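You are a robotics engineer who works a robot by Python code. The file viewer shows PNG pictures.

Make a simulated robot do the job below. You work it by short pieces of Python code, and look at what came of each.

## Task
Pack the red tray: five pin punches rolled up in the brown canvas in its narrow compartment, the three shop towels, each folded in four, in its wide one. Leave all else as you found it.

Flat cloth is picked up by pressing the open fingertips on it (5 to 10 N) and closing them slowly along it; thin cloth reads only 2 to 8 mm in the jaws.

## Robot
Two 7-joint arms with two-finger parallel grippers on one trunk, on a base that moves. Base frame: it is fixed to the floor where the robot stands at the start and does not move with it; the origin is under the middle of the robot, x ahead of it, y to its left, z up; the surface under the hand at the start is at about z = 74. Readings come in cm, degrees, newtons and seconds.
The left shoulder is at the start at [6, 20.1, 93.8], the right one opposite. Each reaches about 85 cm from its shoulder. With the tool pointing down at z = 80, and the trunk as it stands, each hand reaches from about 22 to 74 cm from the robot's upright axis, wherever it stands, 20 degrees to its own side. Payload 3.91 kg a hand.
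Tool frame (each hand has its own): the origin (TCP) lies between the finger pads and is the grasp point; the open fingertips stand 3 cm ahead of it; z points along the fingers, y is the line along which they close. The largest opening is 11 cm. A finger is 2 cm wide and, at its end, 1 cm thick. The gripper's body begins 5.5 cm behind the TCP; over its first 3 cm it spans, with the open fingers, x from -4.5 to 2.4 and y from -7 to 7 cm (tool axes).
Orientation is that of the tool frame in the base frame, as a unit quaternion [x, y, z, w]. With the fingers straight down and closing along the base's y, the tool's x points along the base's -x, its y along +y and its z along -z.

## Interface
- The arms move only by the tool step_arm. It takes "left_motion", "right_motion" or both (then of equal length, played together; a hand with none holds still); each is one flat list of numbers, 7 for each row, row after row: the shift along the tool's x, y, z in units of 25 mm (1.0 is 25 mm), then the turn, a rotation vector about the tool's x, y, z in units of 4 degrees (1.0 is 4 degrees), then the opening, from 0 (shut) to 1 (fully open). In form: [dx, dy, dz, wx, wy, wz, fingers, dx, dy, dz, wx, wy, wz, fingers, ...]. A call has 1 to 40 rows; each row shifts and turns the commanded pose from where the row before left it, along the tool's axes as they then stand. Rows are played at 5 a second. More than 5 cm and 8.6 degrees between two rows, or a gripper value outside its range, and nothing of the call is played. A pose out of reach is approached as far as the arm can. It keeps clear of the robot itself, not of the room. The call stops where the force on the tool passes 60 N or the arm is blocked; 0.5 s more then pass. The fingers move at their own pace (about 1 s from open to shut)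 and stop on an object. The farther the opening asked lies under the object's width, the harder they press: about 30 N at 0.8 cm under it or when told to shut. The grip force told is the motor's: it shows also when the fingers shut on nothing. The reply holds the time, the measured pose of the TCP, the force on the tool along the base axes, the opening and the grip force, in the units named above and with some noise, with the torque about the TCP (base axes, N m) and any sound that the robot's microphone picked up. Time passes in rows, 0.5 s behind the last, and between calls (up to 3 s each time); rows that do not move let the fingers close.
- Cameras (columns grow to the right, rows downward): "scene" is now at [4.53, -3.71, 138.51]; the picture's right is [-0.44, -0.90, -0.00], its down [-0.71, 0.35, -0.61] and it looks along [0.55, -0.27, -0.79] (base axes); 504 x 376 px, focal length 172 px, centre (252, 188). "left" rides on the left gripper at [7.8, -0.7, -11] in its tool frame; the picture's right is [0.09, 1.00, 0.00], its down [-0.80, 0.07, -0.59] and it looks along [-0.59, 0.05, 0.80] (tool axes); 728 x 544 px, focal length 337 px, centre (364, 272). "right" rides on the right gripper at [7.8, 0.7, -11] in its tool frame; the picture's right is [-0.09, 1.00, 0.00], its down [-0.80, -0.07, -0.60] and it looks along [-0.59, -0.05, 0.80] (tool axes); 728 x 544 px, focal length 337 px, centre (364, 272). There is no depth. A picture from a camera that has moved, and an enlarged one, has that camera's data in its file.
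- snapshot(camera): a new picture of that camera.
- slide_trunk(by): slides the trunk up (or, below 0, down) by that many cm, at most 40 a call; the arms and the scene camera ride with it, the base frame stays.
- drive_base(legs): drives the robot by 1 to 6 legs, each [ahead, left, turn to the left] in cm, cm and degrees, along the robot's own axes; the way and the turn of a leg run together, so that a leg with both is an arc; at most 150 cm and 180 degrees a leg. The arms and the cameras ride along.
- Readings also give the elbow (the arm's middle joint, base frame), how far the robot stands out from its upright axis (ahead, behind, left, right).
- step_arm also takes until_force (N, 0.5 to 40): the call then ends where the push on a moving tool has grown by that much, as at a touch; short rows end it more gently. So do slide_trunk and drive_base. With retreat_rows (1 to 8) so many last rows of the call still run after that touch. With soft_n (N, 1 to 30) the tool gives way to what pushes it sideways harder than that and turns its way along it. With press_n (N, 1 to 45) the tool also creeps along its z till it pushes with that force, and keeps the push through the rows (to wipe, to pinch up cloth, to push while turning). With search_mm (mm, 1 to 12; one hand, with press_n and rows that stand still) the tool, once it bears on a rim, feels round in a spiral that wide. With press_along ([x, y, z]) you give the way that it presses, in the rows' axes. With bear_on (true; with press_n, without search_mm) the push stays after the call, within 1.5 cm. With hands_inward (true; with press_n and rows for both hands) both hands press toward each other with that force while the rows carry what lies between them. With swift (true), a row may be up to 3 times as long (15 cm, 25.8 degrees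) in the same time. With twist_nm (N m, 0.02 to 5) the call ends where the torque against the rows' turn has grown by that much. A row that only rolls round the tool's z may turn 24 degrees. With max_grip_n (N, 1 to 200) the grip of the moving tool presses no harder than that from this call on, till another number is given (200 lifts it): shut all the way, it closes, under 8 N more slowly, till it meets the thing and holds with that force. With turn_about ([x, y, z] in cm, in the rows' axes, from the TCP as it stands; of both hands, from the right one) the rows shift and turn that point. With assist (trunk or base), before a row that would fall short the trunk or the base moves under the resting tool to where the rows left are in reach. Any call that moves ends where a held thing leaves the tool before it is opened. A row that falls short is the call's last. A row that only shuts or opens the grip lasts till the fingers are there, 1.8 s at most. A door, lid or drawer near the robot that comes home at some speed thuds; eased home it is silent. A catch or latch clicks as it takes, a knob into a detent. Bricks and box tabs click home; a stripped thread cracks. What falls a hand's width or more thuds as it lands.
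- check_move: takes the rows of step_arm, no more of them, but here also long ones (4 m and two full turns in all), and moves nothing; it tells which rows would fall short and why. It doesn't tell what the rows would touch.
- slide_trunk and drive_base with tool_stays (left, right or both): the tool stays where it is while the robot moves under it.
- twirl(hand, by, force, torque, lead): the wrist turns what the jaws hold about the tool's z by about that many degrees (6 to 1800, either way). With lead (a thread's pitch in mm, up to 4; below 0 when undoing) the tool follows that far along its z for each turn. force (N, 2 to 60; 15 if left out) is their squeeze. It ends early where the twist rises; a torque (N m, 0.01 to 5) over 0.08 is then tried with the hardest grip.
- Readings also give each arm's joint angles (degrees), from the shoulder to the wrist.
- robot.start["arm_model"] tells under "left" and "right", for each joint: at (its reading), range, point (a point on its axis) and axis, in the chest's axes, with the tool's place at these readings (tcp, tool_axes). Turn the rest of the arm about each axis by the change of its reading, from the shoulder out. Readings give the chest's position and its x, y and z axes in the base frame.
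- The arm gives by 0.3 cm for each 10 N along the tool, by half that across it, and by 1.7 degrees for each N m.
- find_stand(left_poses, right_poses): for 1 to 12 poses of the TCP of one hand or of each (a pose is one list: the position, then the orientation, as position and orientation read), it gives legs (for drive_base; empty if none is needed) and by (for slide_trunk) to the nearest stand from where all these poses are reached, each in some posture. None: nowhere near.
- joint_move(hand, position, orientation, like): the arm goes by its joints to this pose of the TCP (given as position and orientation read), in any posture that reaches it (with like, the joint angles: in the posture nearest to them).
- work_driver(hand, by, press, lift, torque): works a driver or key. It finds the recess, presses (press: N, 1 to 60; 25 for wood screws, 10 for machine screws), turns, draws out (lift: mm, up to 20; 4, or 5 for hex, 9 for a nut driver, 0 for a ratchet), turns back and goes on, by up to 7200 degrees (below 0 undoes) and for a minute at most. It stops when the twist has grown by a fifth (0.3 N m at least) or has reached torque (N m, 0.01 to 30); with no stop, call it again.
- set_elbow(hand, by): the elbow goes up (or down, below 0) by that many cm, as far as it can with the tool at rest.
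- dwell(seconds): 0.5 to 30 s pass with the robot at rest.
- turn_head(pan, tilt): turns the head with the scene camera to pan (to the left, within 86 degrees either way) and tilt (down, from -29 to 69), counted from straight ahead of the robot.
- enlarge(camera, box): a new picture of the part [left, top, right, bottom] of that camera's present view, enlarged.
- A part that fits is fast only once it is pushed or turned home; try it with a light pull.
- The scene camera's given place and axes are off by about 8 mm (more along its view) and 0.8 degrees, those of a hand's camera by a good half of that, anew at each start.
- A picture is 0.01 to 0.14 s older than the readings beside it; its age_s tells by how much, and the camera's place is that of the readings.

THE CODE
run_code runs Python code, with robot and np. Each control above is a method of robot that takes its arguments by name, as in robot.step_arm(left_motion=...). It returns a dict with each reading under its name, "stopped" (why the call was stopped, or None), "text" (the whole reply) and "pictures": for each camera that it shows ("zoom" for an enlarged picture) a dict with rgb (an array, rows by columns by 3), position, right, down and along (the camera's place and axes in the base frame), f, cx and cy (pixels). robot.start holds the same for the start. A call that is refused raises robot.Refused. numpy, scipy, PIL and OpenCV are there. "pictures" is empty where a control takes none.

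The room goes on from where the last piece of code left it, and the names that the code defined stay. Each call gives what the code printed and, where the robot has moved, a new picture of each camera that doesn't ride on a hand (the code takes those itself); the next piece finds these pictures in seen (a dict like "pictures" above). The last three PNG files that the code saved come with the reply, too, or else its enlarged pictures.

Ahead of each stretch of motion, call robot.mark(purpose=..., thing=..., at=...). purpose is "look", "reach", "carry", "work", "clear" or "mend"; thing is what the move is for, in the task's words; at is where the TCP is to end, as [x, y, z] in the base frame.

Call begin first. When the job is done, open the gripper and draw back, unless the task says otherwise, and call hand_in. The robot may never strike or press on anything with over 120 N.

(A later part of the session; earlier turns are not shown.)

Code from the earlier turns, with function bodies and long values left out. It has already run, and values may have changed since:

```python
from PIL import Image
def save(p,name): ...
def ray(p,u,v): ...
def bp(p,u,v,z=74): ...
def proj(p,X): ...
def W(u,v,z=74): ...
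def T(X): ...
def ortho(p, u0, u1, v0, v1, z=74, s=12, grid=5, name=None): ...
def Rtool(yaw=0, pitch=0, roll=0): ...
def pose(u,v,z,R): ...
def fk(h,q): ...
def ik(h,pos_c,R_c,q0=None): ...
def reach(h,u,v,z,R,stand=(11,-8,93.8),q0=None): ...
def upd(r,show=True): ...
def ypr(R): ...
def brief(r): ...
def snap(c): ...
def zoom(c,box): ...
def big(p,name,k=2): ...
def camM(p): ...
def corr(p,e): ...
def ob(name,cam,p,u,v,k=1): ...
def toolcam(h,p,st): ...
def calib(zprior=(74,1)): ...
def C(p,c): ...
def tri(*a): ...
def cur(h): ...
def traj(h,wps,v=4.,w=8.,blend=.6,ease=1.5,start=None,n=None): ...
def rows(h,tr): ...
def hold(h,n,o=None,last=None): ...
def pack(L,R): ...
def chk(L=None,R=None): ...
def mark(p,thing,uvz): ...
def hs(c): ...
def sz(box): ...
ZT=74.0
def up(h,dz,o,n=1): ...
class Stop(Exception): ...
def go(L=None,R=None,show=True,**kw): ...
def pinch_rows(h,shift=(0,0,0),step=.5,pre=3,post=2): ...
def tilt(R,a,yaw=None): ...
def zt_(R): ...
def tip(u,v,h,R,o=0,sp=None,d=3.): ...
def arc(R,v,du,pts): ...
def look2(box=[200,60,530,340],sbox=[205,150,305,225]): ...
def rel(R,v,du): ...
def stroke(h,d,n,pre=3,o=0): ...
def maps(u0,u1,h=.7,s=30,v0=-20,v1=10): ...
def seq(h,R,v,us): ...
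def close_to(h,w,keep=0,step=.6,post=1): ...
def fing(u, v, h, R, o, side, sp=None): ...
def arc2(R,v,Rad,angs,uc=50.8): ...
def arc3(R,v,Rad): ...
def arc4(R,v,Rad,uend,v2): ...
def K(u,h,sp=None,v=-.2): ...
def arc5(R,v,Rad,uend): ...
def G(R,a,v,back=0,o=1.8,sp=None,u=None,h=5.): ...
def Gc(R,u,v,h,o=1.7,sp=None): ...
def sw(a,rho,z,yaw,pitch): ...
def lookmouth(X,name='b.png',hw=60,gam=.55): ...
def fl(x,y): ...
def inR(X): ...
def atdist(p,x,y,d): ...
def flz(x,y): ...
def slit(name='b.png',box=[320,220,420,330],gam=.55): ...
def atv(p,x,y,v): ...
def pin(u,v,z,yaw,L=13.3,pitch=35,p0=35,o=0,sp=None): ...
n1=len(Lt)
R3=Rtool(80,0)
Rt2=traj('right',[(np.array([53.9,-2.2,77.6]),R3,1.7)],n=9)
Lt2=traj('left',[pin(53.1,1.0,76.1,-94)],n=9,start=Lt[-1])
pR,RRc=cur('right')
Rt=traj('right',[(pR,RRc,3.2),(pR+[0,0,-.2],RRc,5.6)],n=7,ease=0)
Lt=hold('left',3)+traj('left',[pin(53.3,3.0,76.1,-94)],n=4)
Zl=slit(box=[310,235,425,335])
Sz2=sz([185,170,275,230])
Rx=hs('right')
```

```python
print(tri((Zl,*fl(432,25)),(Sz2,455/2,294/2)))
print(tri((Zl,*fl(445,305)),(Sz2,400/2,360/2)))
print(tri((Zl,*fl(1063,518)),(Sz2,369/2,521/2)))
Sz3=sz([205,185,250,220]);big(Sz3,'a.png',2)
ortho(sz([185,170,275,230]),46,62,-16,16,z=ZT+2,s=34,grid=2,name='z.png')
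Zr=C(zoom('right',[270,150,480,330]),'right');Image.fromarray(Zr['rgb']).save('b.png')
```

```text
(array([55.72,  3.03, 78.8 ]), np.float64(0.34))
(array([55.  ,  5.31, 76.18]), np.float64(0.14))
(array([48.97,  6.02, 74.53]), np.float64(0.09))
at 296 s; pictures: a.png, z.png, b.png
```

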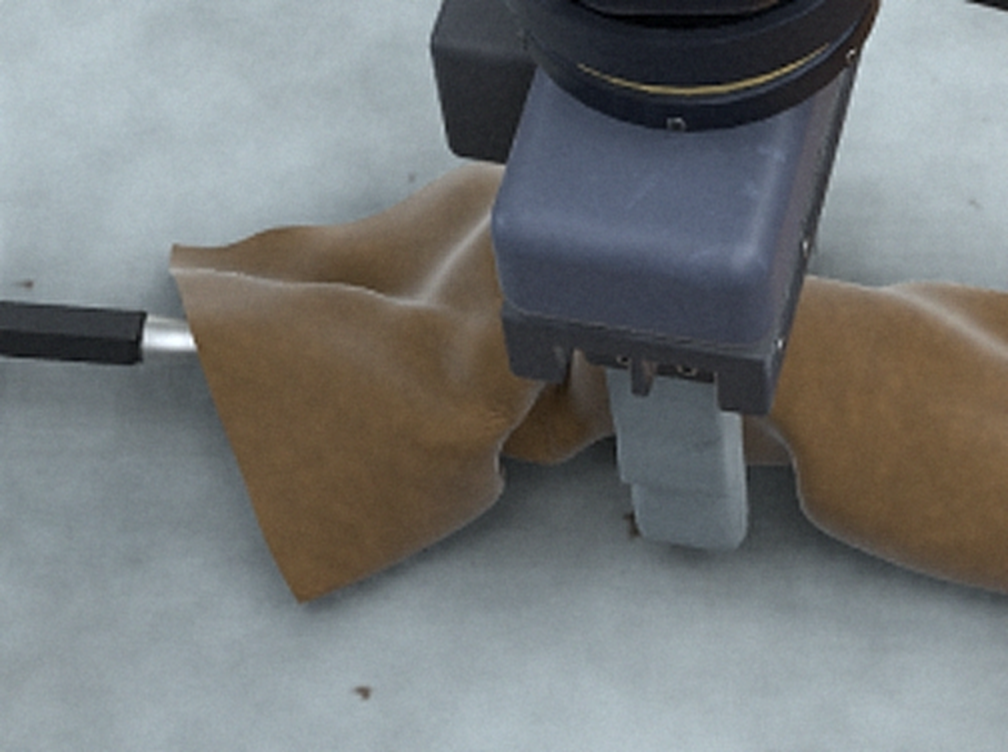

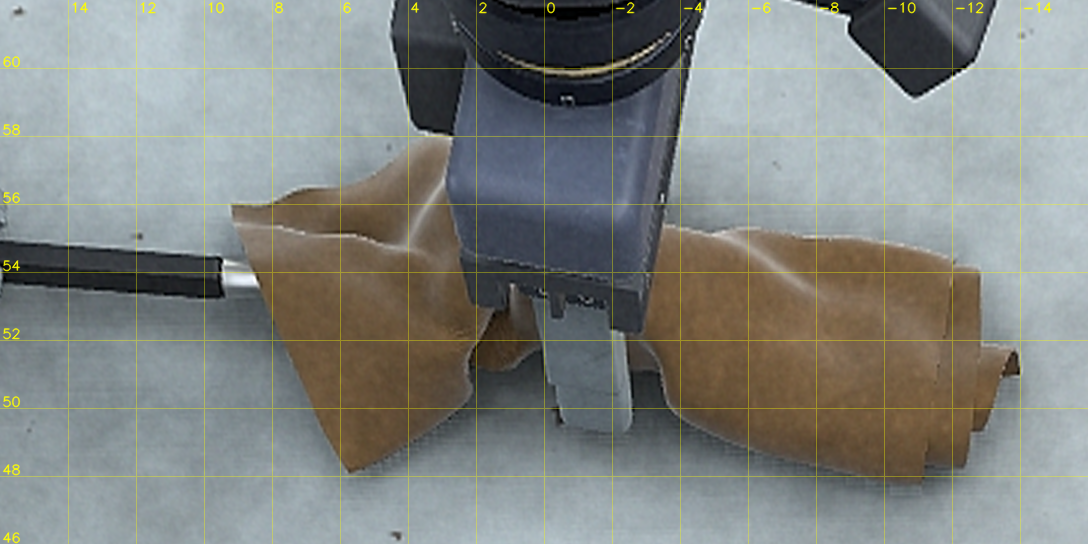

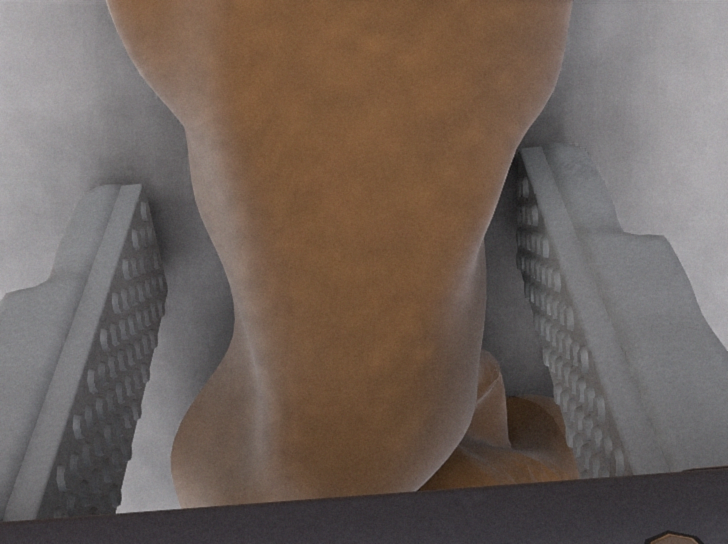

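```python
Lt=traj('left',[pin(53.8,3.0,77.1,-95),pin(53.75,1.5,77.15,-96),pin(53.5,-1.0,76.9,-97)],v=.7,w=3,blend=.4)
mark('mend','pin punch into the canvas roll',Lt[-1][0])
go(Lt,None)
Zl=slit(box=[300,215,435,335])
Sz3=sz([195,180,265,225]);big(Sz3,'a.png',2)
Zr=C(zoom('right',[270,150,480,330]),'right');Image.fromarray(Zr['rgb']).save('z.png')
```

```text
t=298.6 stop=None
 left: uvz=[55.27 13.86 79.51] z=[-0.07 -0.57 -0.82] y=[ 0.99 -0.12 -0.  ] F=[0.9 1.2 0.1] w=1.12 g=30.1 q=[25, 34, 12, 100, 8, 55, -116]
 right: uvz=[53.93 -2.17 77.39] z=[-0.    0.01 -1.  ] y=[-0.98  0.17  0.  ] F=[ 0.1 -0.1 -0.7] w=5.56 g=0.1 q=[-38, 52, -6, 92, -15, 48, -34] 
  ["left joints allow a turn about the tool's z of: [110.0, -330.0]"] chest z 93.8
at 299 s; pictures: scene, b.png, a.png, z.png
```

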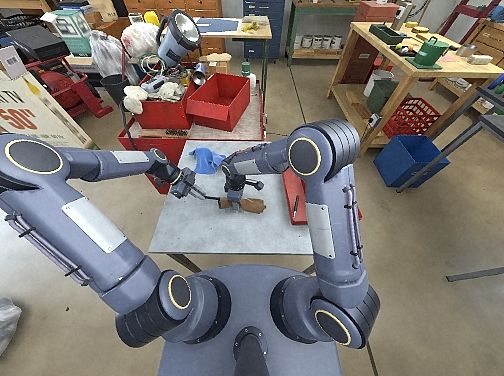

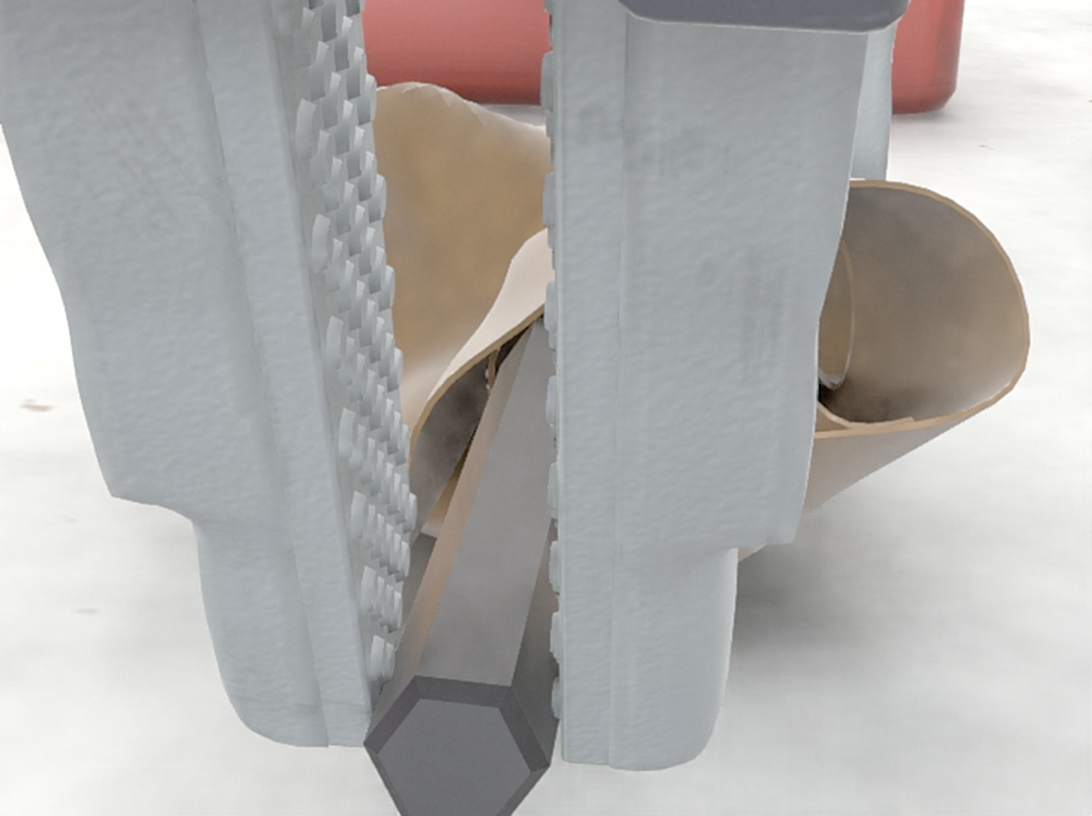

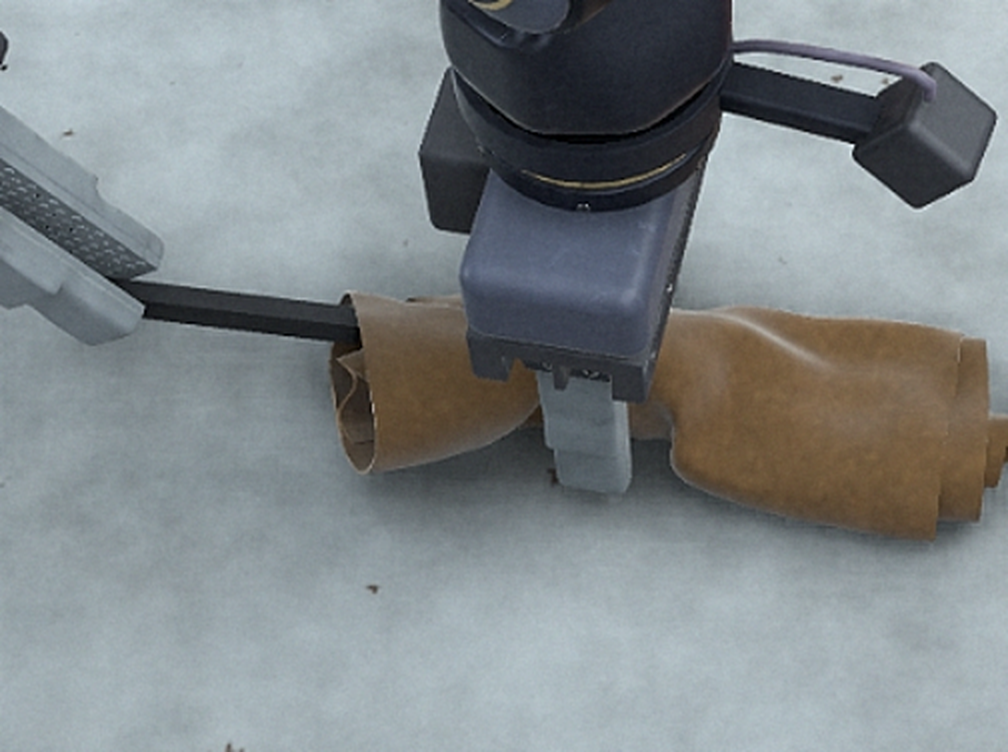

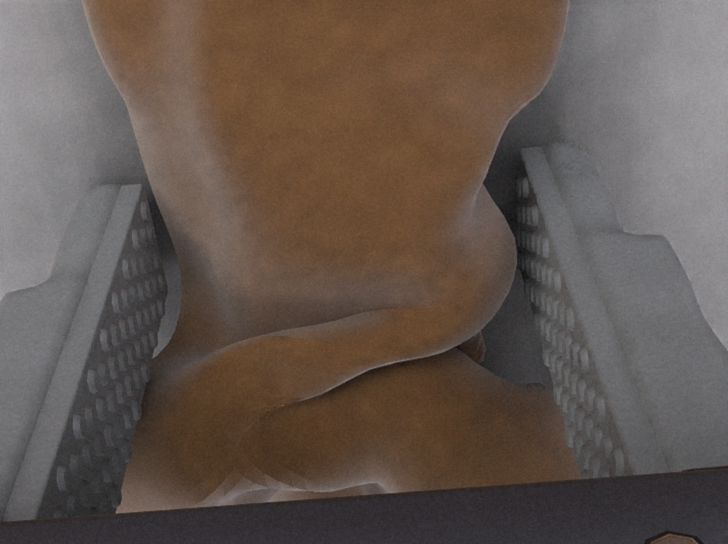

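```python
Lt=traj('left',[pin(53.7,3.0,76.6,-96),pin(53.9,6.0,76.2,-96),pin(54.2,10.5,76.0,-96)],v=1.3,w=3,blend=.4)
mark('mend','pin punch',Lt[-1][0])
go(Lt,None)
Zl=slit(box=[300,215,435,335])
Sz3=sz([195,180,265,225]);big(Sz3,'a.png',2)
Zr=C(zoom('right',[270,150,480,330]),'right');Image.fromarray(Zr['rgb']).save('z.png')
```

```text
t=301.2 stop=None
 left: uvz=[55.8  25.54 78.44] z=[-0.06 -0.57 -0.82] y=[ 0.99 -0.11 -0.  ] F=[ 0.8  0.1 -0.2] w=1.12 g=30.5 q=[36, 37, 10, 87, 6, 67, -126]
 right: uvz=[53.94 -2.17 77.39] z=[-0.    0.01 -1.  ] y=[-0.98  0.17  0.  ] F=[ 0.1  0.  -0.8] w=5.56 g=0.1 q=[-38, 52, -6, 92, -15, 48, -34] 
  ["left joints allow a turn about the tool's z of: [90.0, -340.0]"] chest z 93.8
at 301 s; pictures: scene, b.png, a.png, z.png
```

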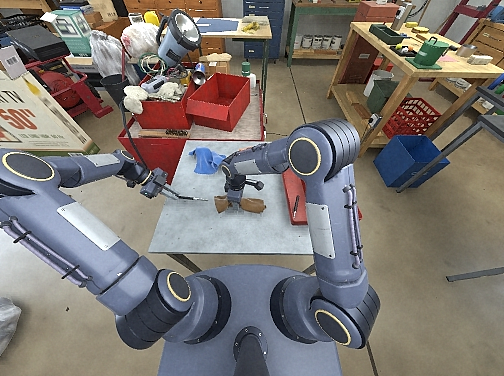

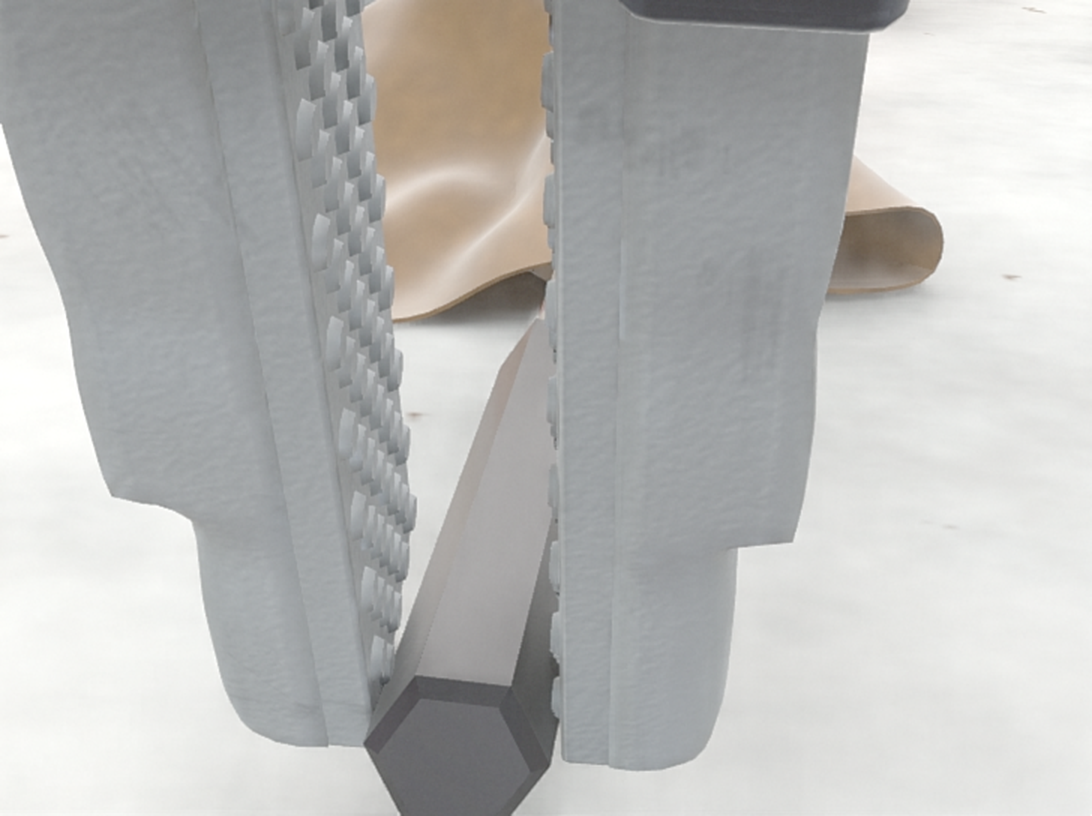

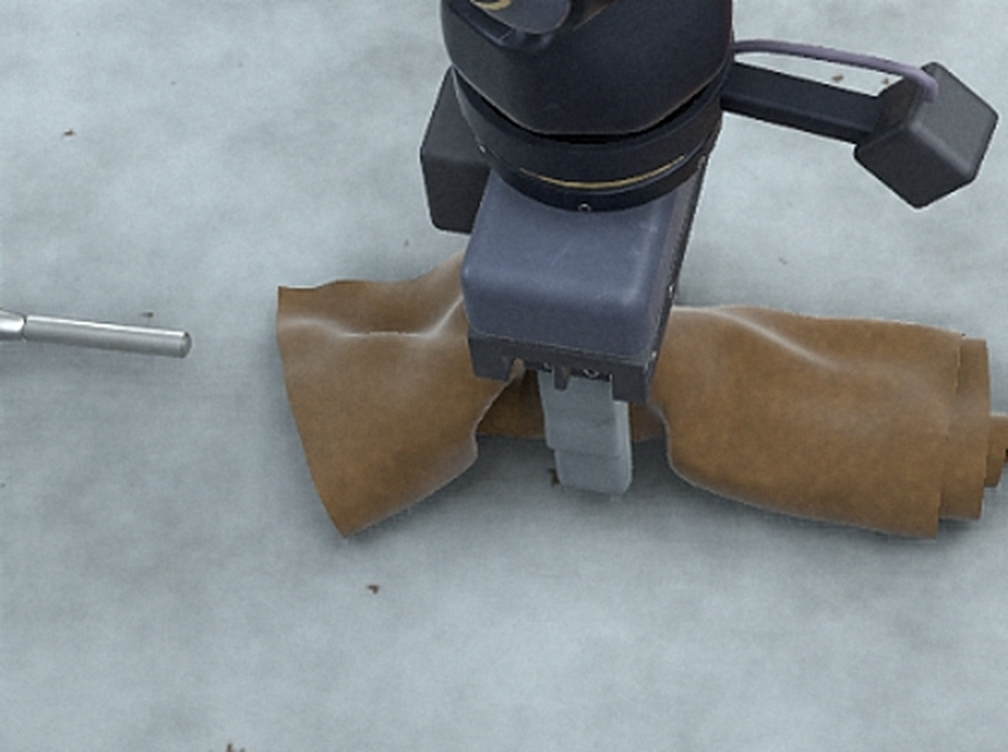

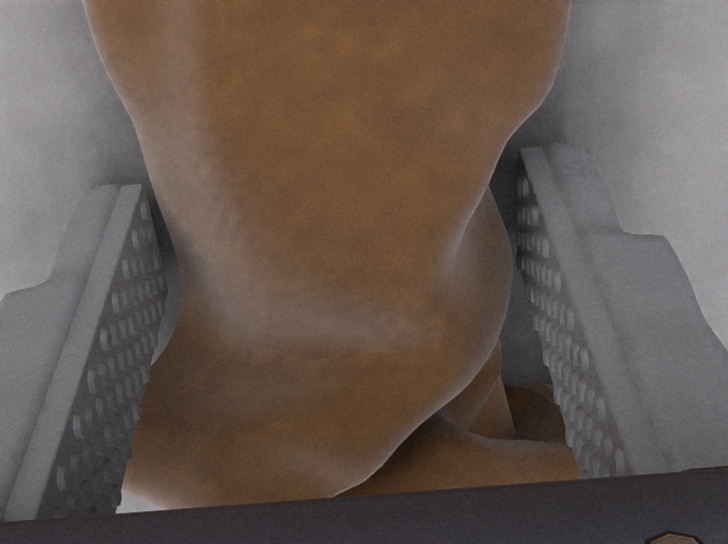

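```python
pR,RRc=cur('right')
R3=Rtool(80,0)
Rt=traj('right',[(np.array([53.8,-2.2,77.2]),R3,4.9)],n=2)
go(None,Rt+traj('right',[(np.array([53.8,-2.2,77.2]),R3,1.7)],start=Rt[-1],n=7,ease=0)+[(np.array([53.8,-2.2,77.2]),R3,1.7)]*2,max_grip_n=20) if mark('mend','canvas roll',[53.8,-2.2,77.2]) is None else 0
Sz3=sz([195,180,275,230]);big(Sz3,'a.png',2)
Zr=C(zoom('right',[240,100,500,330]),'right');Image.fromarray(Zr['rgb']).save('z.png')
```

```text
t=305.0 stop=None
 left: uvz=[55.8  25.48 78.44] z=[-0.06 -0.57 -0.82] y=[ 0.99 -0.11 -0.  ] F=[ 0.9 -0.1 -0.2] w=1.12 g=29.9 q=[36, 37, 10, 87, 6, 67, -126]
 right: uvz=[53.75 -2.22 77.17] z=[-0. -0. -1.] y=[-0.99  0.17  0.  ] F=[ 0.5  0.6 -0.6] w=2.48 g=17.9 q=[-39, 53, -6, 93, -16, 48, -33] 
  ["right joints allow a turn about the tool's z of: [260.0, -170.0]"] chest z 93.8
at 305 s; pictures: scene, a.png, z.png
```

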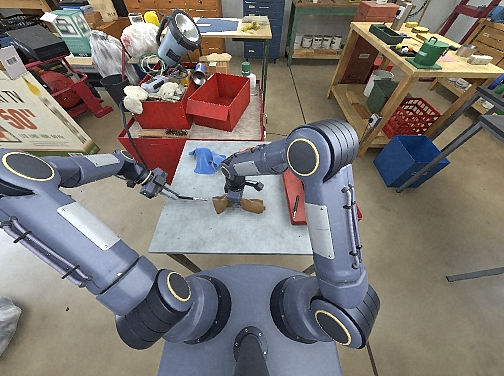

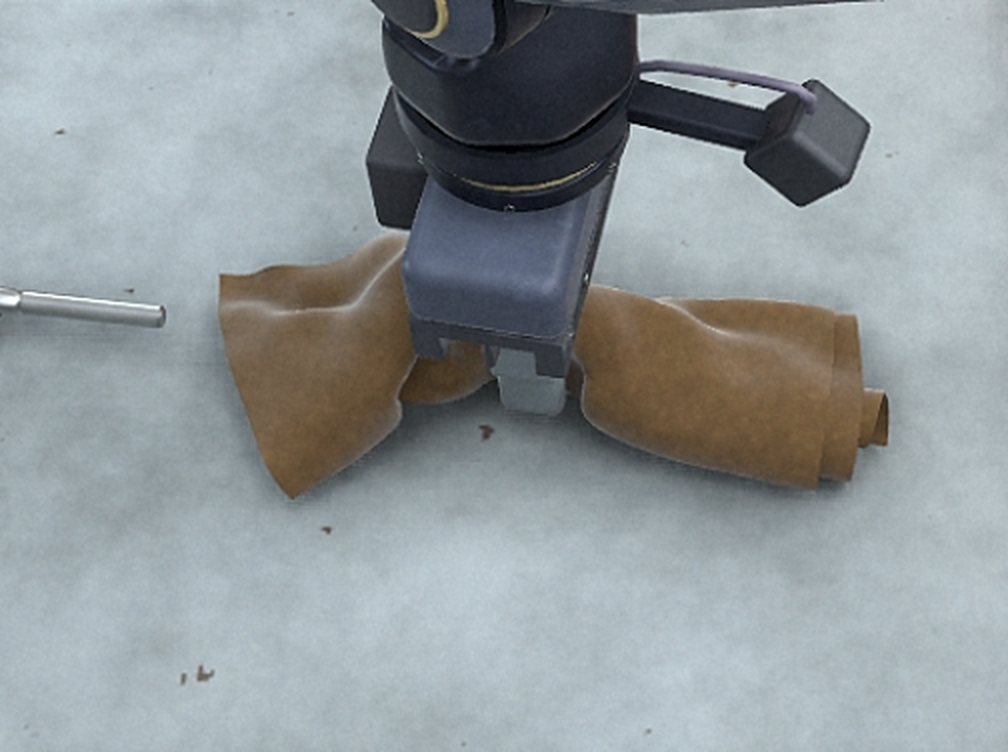

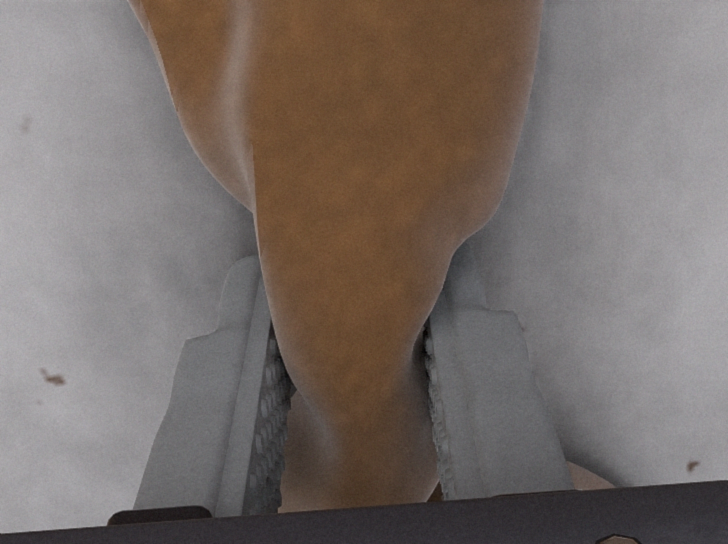

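```python
wps=[(np.array([53.8,-2.4,80.5]),Rtool(78,-3),1.7,1.5),(np.array([54,-2.8,82.6]),Rtool(50,-6),1.7),(np.array([54,-3,82.8]),Rtool(-20,-6),1.7),(np.array([54,-3,82.4]),Rtool(-80,-6),1.7),(np.array([54,-3.1,80.8]),Rtool(-90,-5),1.7,1.3),(np.array([54,-4.3,77.25]),Rtool(-90,0),1.7,1.2)]
Rt=traj('right',wps,v=2,w=8)
Lt=hold('left',2)+traj('left',[pin(55.0,13,75.4,-90)],v=.8)
print(len(Rt));chk(Lt,Rt)
mark('mend','canvas roll',wps[-1][0])
go(Lt,Rt)
Zl=slit(box=[300,215,435,335])
Sz3=sz([195,175,285,230]);big(Sz3,'a.png',2)
ortho(sz([185,170,285,230]),46,62,-18,18,z=ZT+2,s=30,grid=2,name='z.png')
```

```text
28
28 rows: every row is in reach
t=310.9 stop=None
 left: uvz=[55.   28.02 77.87] z=[ 0.   -0.58 -0.82] y=[ 1. -0.  0.] F=[ 0.6  0.6 -0.2] w=1.12 g=29.4 q=[40, 36, 9, 88, 8, 65, -126]
 right: uvz=[54.05 -4.31 77.31] z=[-0. -0. -1.] y=[ 1.  0. -0.] F=[ 0.   0.2 -0.7] w=2.48 g=17.6 q=[-62, 61, -44, 95, 28, 49, 102] 
  ["left joints allow a turn about the tool's z of: [100.0, -330.0]", "right joints allow a turn about the tool's z of: [90.0, -340.0]"] chest z 93.76
at 311 s; pictures: scene, b.png, a.png, z.png
```

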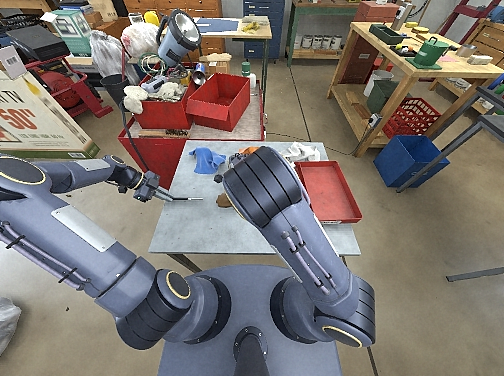

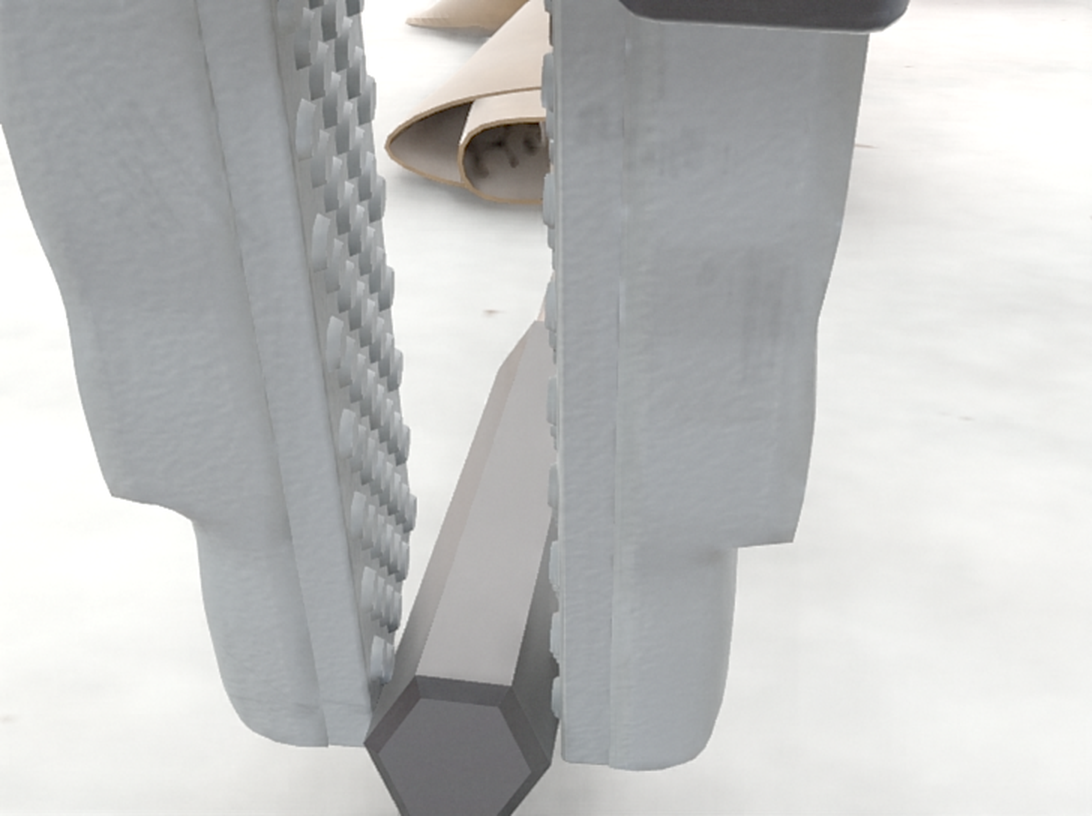

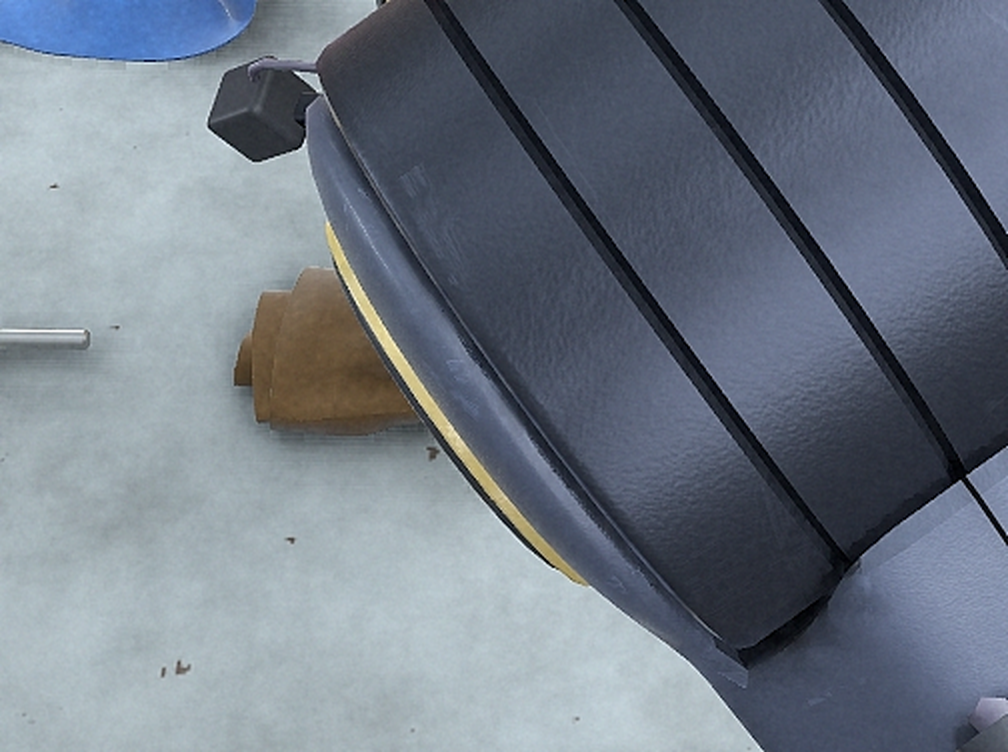

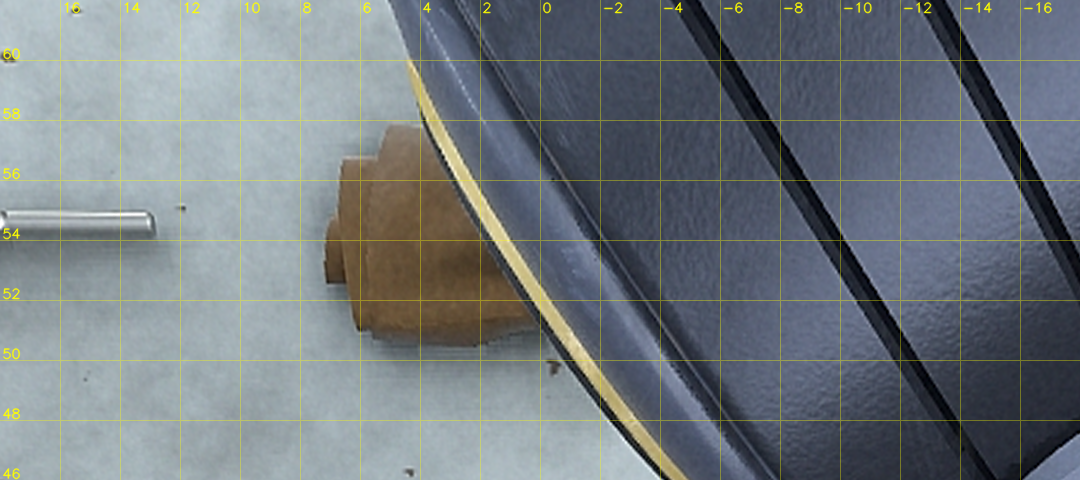

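```python
ZA=Zl
pR,RRc=cur('right')
Rt=traj('right',[(pR,RRc,3.0),(pR,RRc,4.8)],n=6,ease=0)
Lt=traj('left',[pin(53.4,9.0,74.9,-90)],n=6)
mark('mend','pin punch into the canvas roll',Lt[-1][0])
go(Lt,Rt)
Zl=slit(box=[320,235,415,325])
Sz3=sz([200,185,240,215]);big(Sz3,'a.png',2)
Rx=hs('right');big(Rx,'z.png',1.2)
```

```text
t=312.8 stop=None
 left: uvz=[53.37 23.96 77.34] z=[ 0.01 -0.57 -0.82] y=[1.   0.01 0.  ] F=[0.8 0.4 0.1] w=1.12 g=30.0 q=[38, 33, 10, 97, 9, 57, -124]
 right: uvz=[54.02 -4.34 77.28] z=[ 0.01 -0.01 -1.  ] y=[1.   0.   0.01] F=[ 0.5  0.  -0.8] w=4.8 g=0.0 q=[-62, 61, -44, 95, 28, 49, 102] 
  ["left joints allow a turn about the tool's z of: [100.0, -340.0]", "right joints allow a turn about the tool's z of: [90.0, -340.0]"] chest z 93.76
at 313 s; pictures: scene, b.png, a.png, z.png
```

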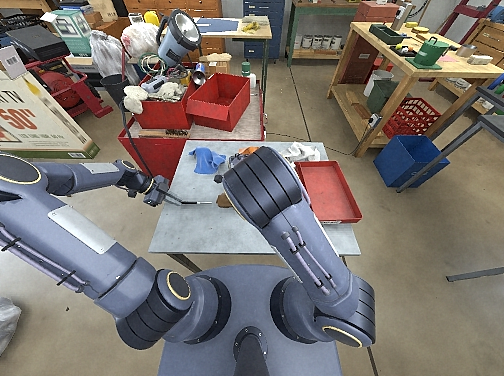

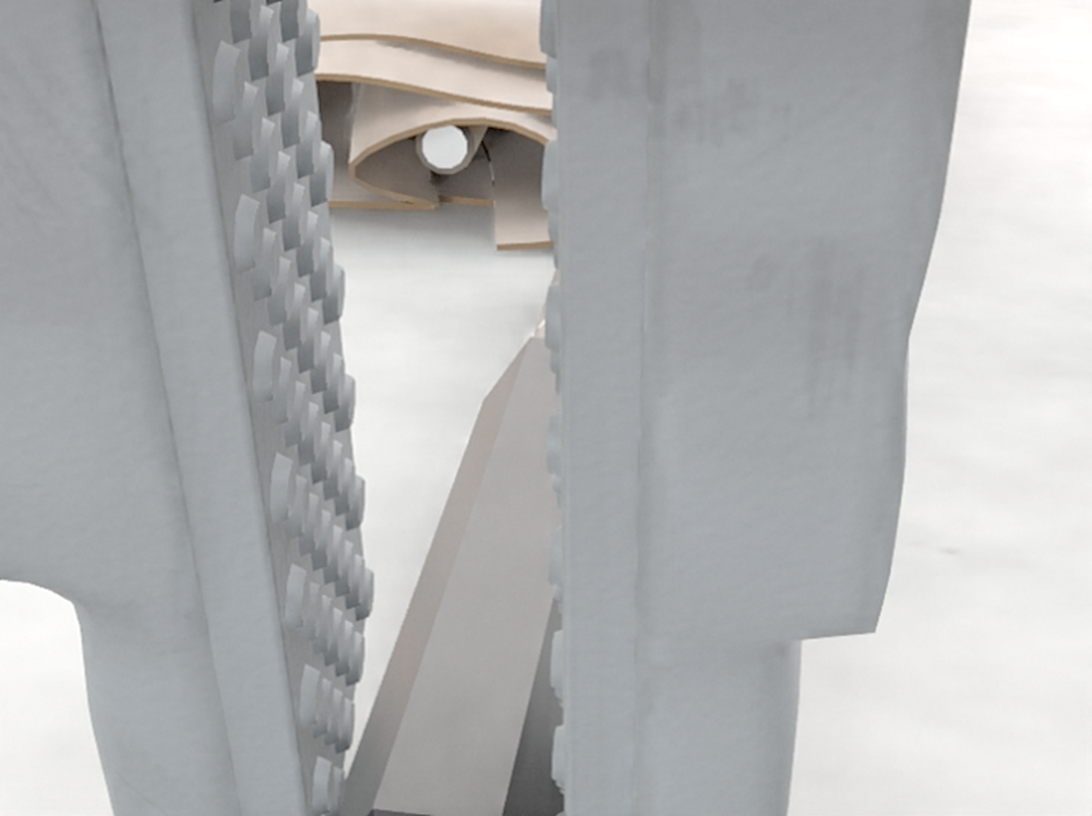

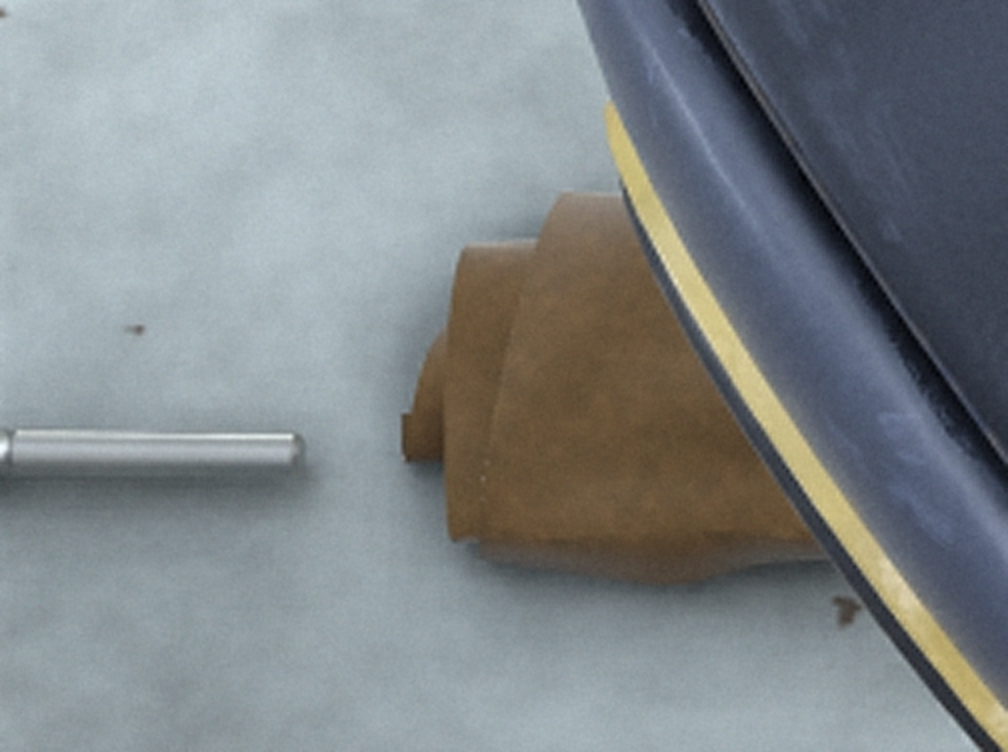

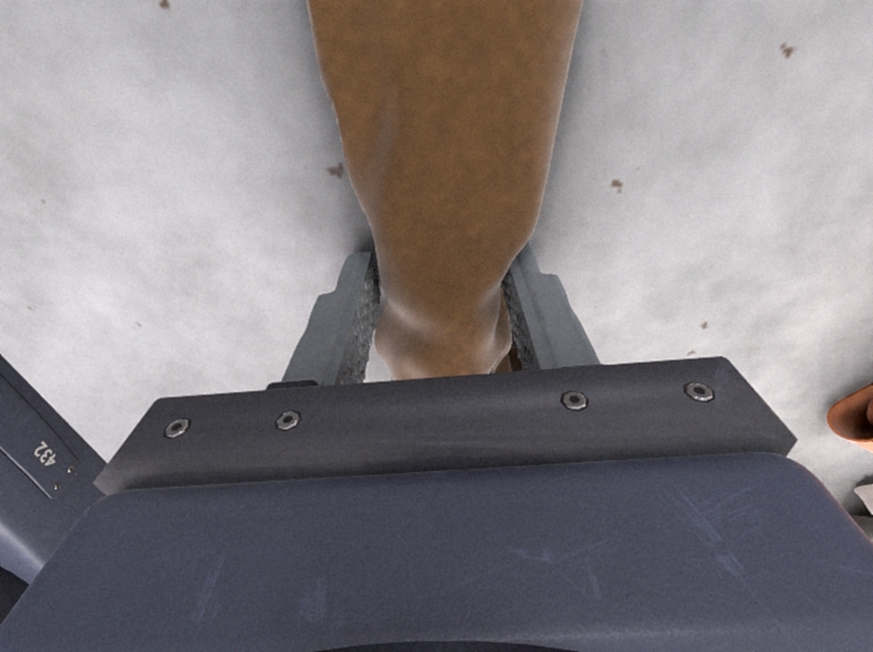

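```python
Sz4=sz([200,185,240,215])
print('N wall',tri((ZA,*fl(461,160)),(Sz4,464/2,247/2)))
print('outer N',tri((ZA,*fl(387,147)),(Sz4,565/2,194/2)))
print('hem corner',tri((Zl,*fl(497,246)),(Sz4,403/2,414/2)))
for nm,p,xy,v in [('2nd top',Zl,(325,78),6.6),('floor',Zl,(335,206),6.6),('curl N',Zl,(352,168),6.7),('curl top',Zl,(480,120),7.1),('pin',Zl,(444,148),5.5),('pin',Zl,(444,148),3.5),('A top',ZA,(540,120),6.5),('A top',ZA,(490,123),6.5),('A floor',ZA,(540,203),6.5),('A floor',ZA,(490,200),6.5)]:
    print(nm,atv(p,*fl(*xy),v))
print(Zl['f']*1.5)
Rx=hs('right');ortho(Rx,48,60,-8,6,z=ZT+1,s=50,grid=1,name='a.png')
```

```text
N wall (array([57.53,  6.83, 74.85]), np.float64(0.0))
outer N (array([58.87,  5.22, 74.63]), np.float64(0.05))
hem corner (array([54.74,  7.69, 73.96]), np.float64(0.09))
2nd top [56.74  6.6  75.38]
floor [56.62  6.6  74.04]
curl N [56.43  6.7  74.48]
curl top [55.09  7.1  75.15]
pin [55.63  5.5  74.47]
pin [55.86  3.5  74.  ]
A top [56.37  6.5  75.48]
A top [57.14  6.5  75.39]
A floor [56.32  6.5  74.18]
A floor [57.1   6.5  74.18]
3055.2
at 313 s; pictures: a.png
```

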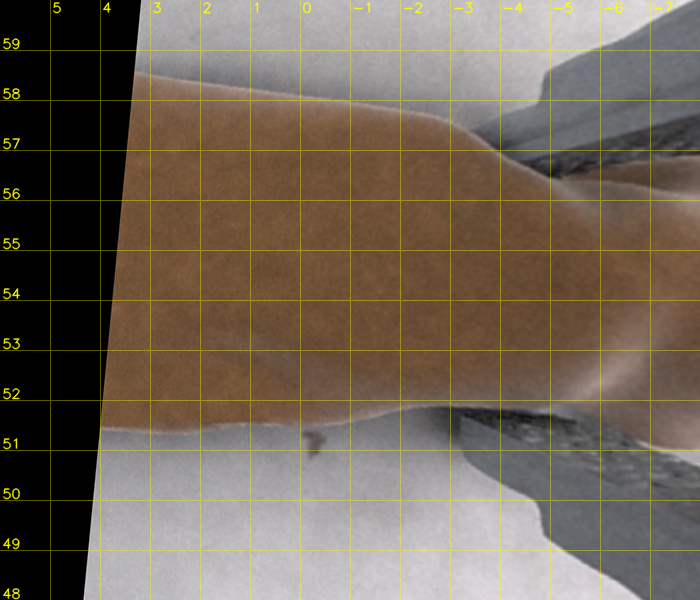

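```python
pR,RRc=cur('right')
wps=[(pR+[0,0,.3],RRc,6.0),(np.array([54.1,-4,83.0]),Rtool(-84),7,2.5),(np.array([54.4,-1,83.5]),Rtool(0),9),(np.array([54.7,1.8,83.0]),Rtool(82),9.6),(np.array([54.7,2.0,80.5]),Rtool(90),9.6,2),(np.array([54.7,2.0,77.15]),Rtool(90),9.4,1.5)]
Rt=traj('right',wps,v=2.5,w=8.2)
Rt+=traj('right',[(np.array([54.5,2.0,77.15]),Rtool(90),4.6)],start=Rt[-1],n=7,ease=0)
print(len(Rt));chk(None,Rt)
mark('mend','canvas roll',Rt[-1][0])
go(None,Rt)
Zl=slit(box=[320,235,415,335])
Sz3=sz([195,175,285,230]);big(Sz3,'a.png',2)
Rx=hs('right');big(Rx,'z.png',1.2)
```

```text
35
35 rows: every row is in reach
t=326.6 stop=None
 left: uvz=[53.35 23.98 77.35] z=[ 0.01 -0.57 -0.82] y=[1.   0.01 0.  ] F=[ 0.7 -0.  -0.3] w=1.12 g=30.4 q=[38, 33, 10, 97, 9, 57, -124]
 right: uvz=[54.56  2.07 77.13] z=[ 0.  0. -1.] y=[-1.  0. -0.] F=[ 0.2  0.1 -0.8] w=4.64 g=0.4 q=[-40, 58, -2, 85, -18, 52, -39] 
  ["right joints allow a turn about the tool's z of: [260.0, -160.0]"] chest z 93.77
at 327 s; pictures: scene, b.png, a.png, z.png
```

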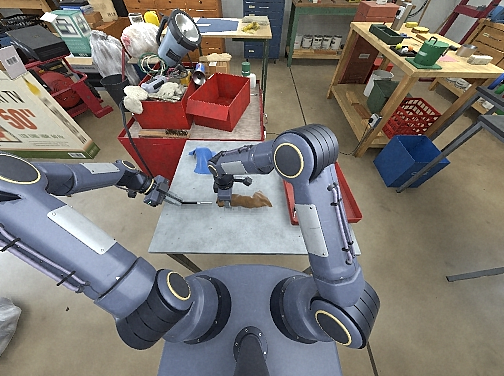

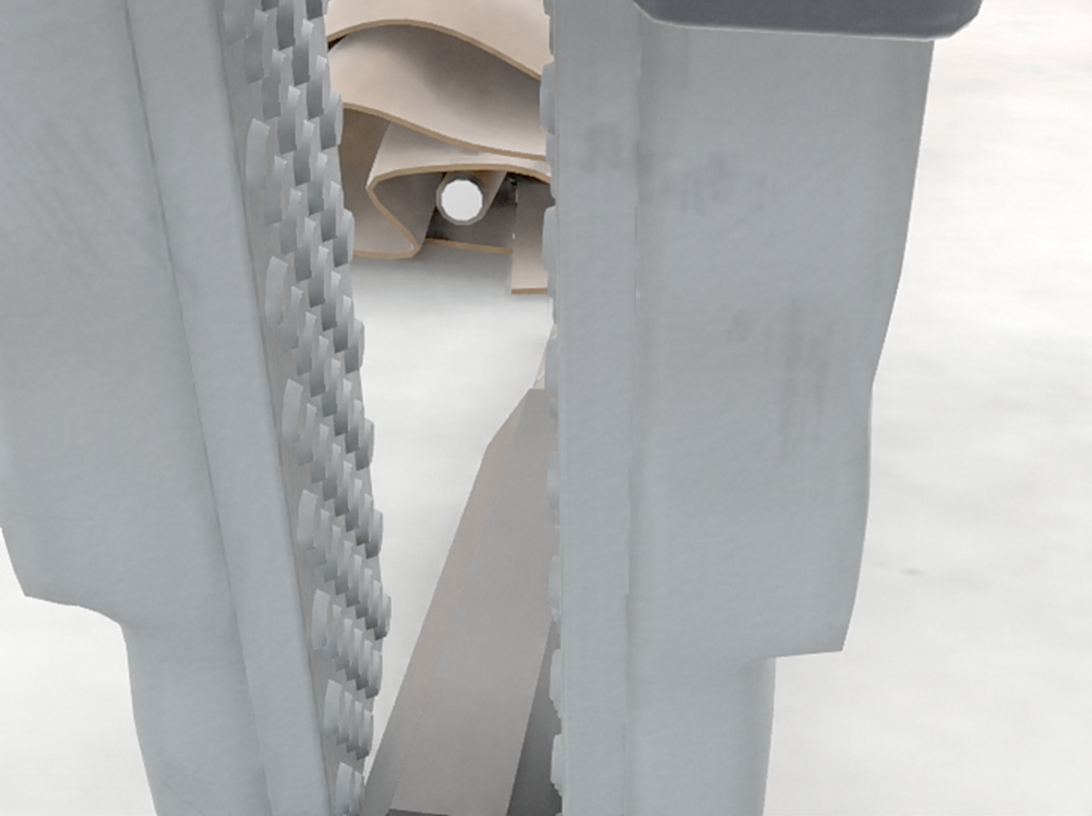

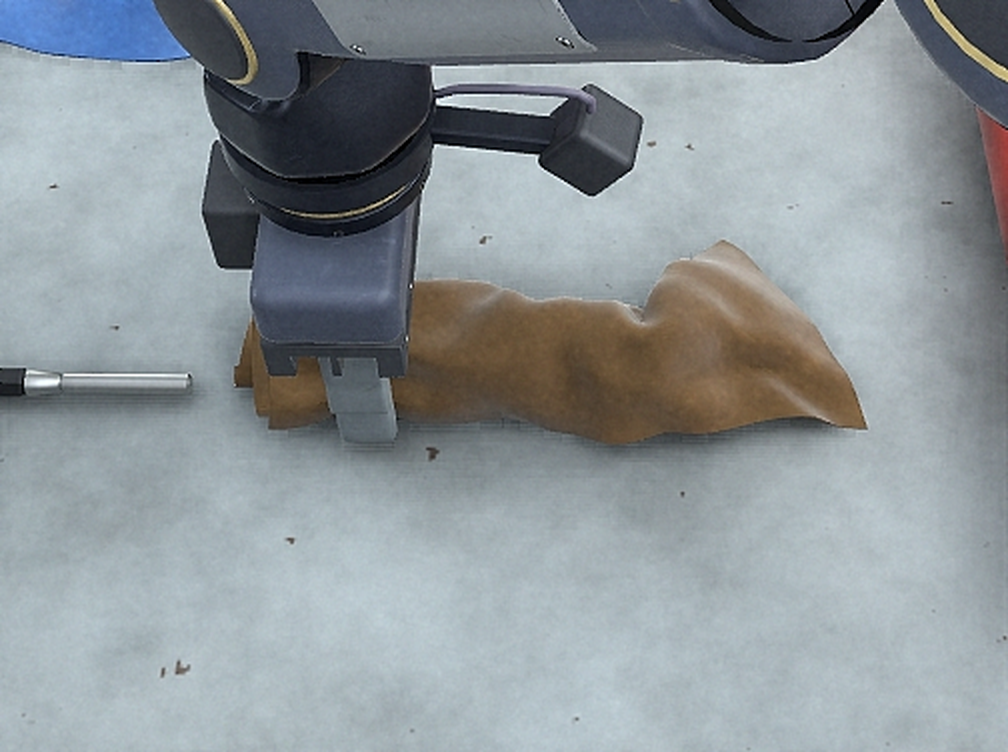

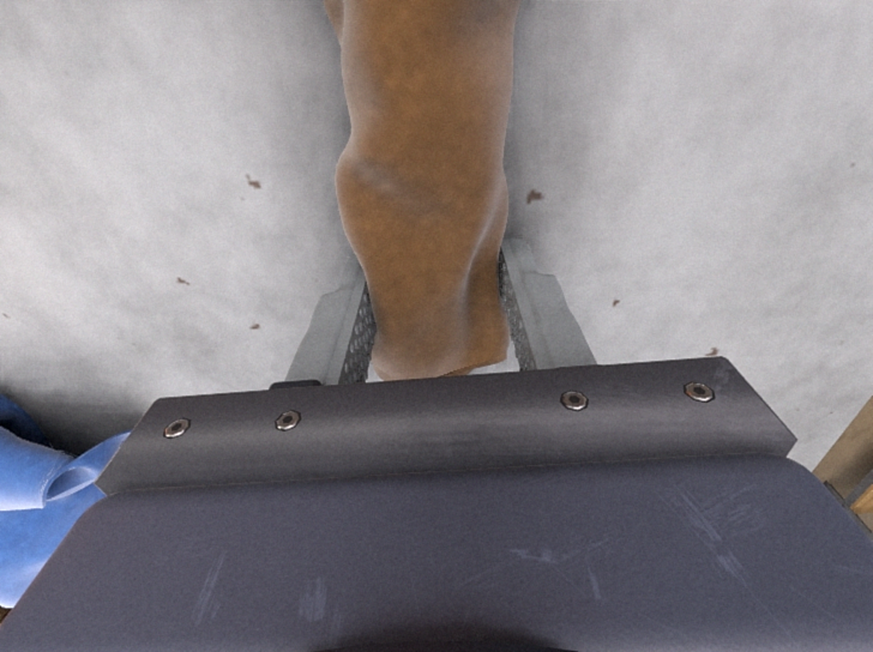

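```python
ZA=Zl
Lt=traj('left',[pin(55.1,8.8,75.0,-92)],v=1.0,w=3)
mark('mend','pin punch into the canvas roll',Lt[-1][0])
go(Lt,None)
Zl=slit(box=[330,245,410,320])
Sz4=sz([200,185,240,215]);big(Sz4,'a.png',2)
```

```text
t=327.7 stop=None
 left: uvz=[55.66 23.84 77.52] z=[-0.02 -0.58 -0.82] y=[ 1.   -0.04  0.01] F=[ 1.1 -0.3 -0.3] w=1.12 g=29.8 q=[36, 36, 10, 91, 8, 61, -124]
 right: uvz=[54.57  2.07 77.13] z=[ 0.  0. -1.] y=[-1.  0. -0.] F=[ 0.1 -0.1 -0.7] w=4.64 g=0.1 q=[-40, 58, -2, 85, -18, 52, -39] 
  ["left joints allow a turn about the tool's z of: [100.0, -330.0]"] chest z 93.77
at 328 s; pictures: scene, b.png, a.png
```

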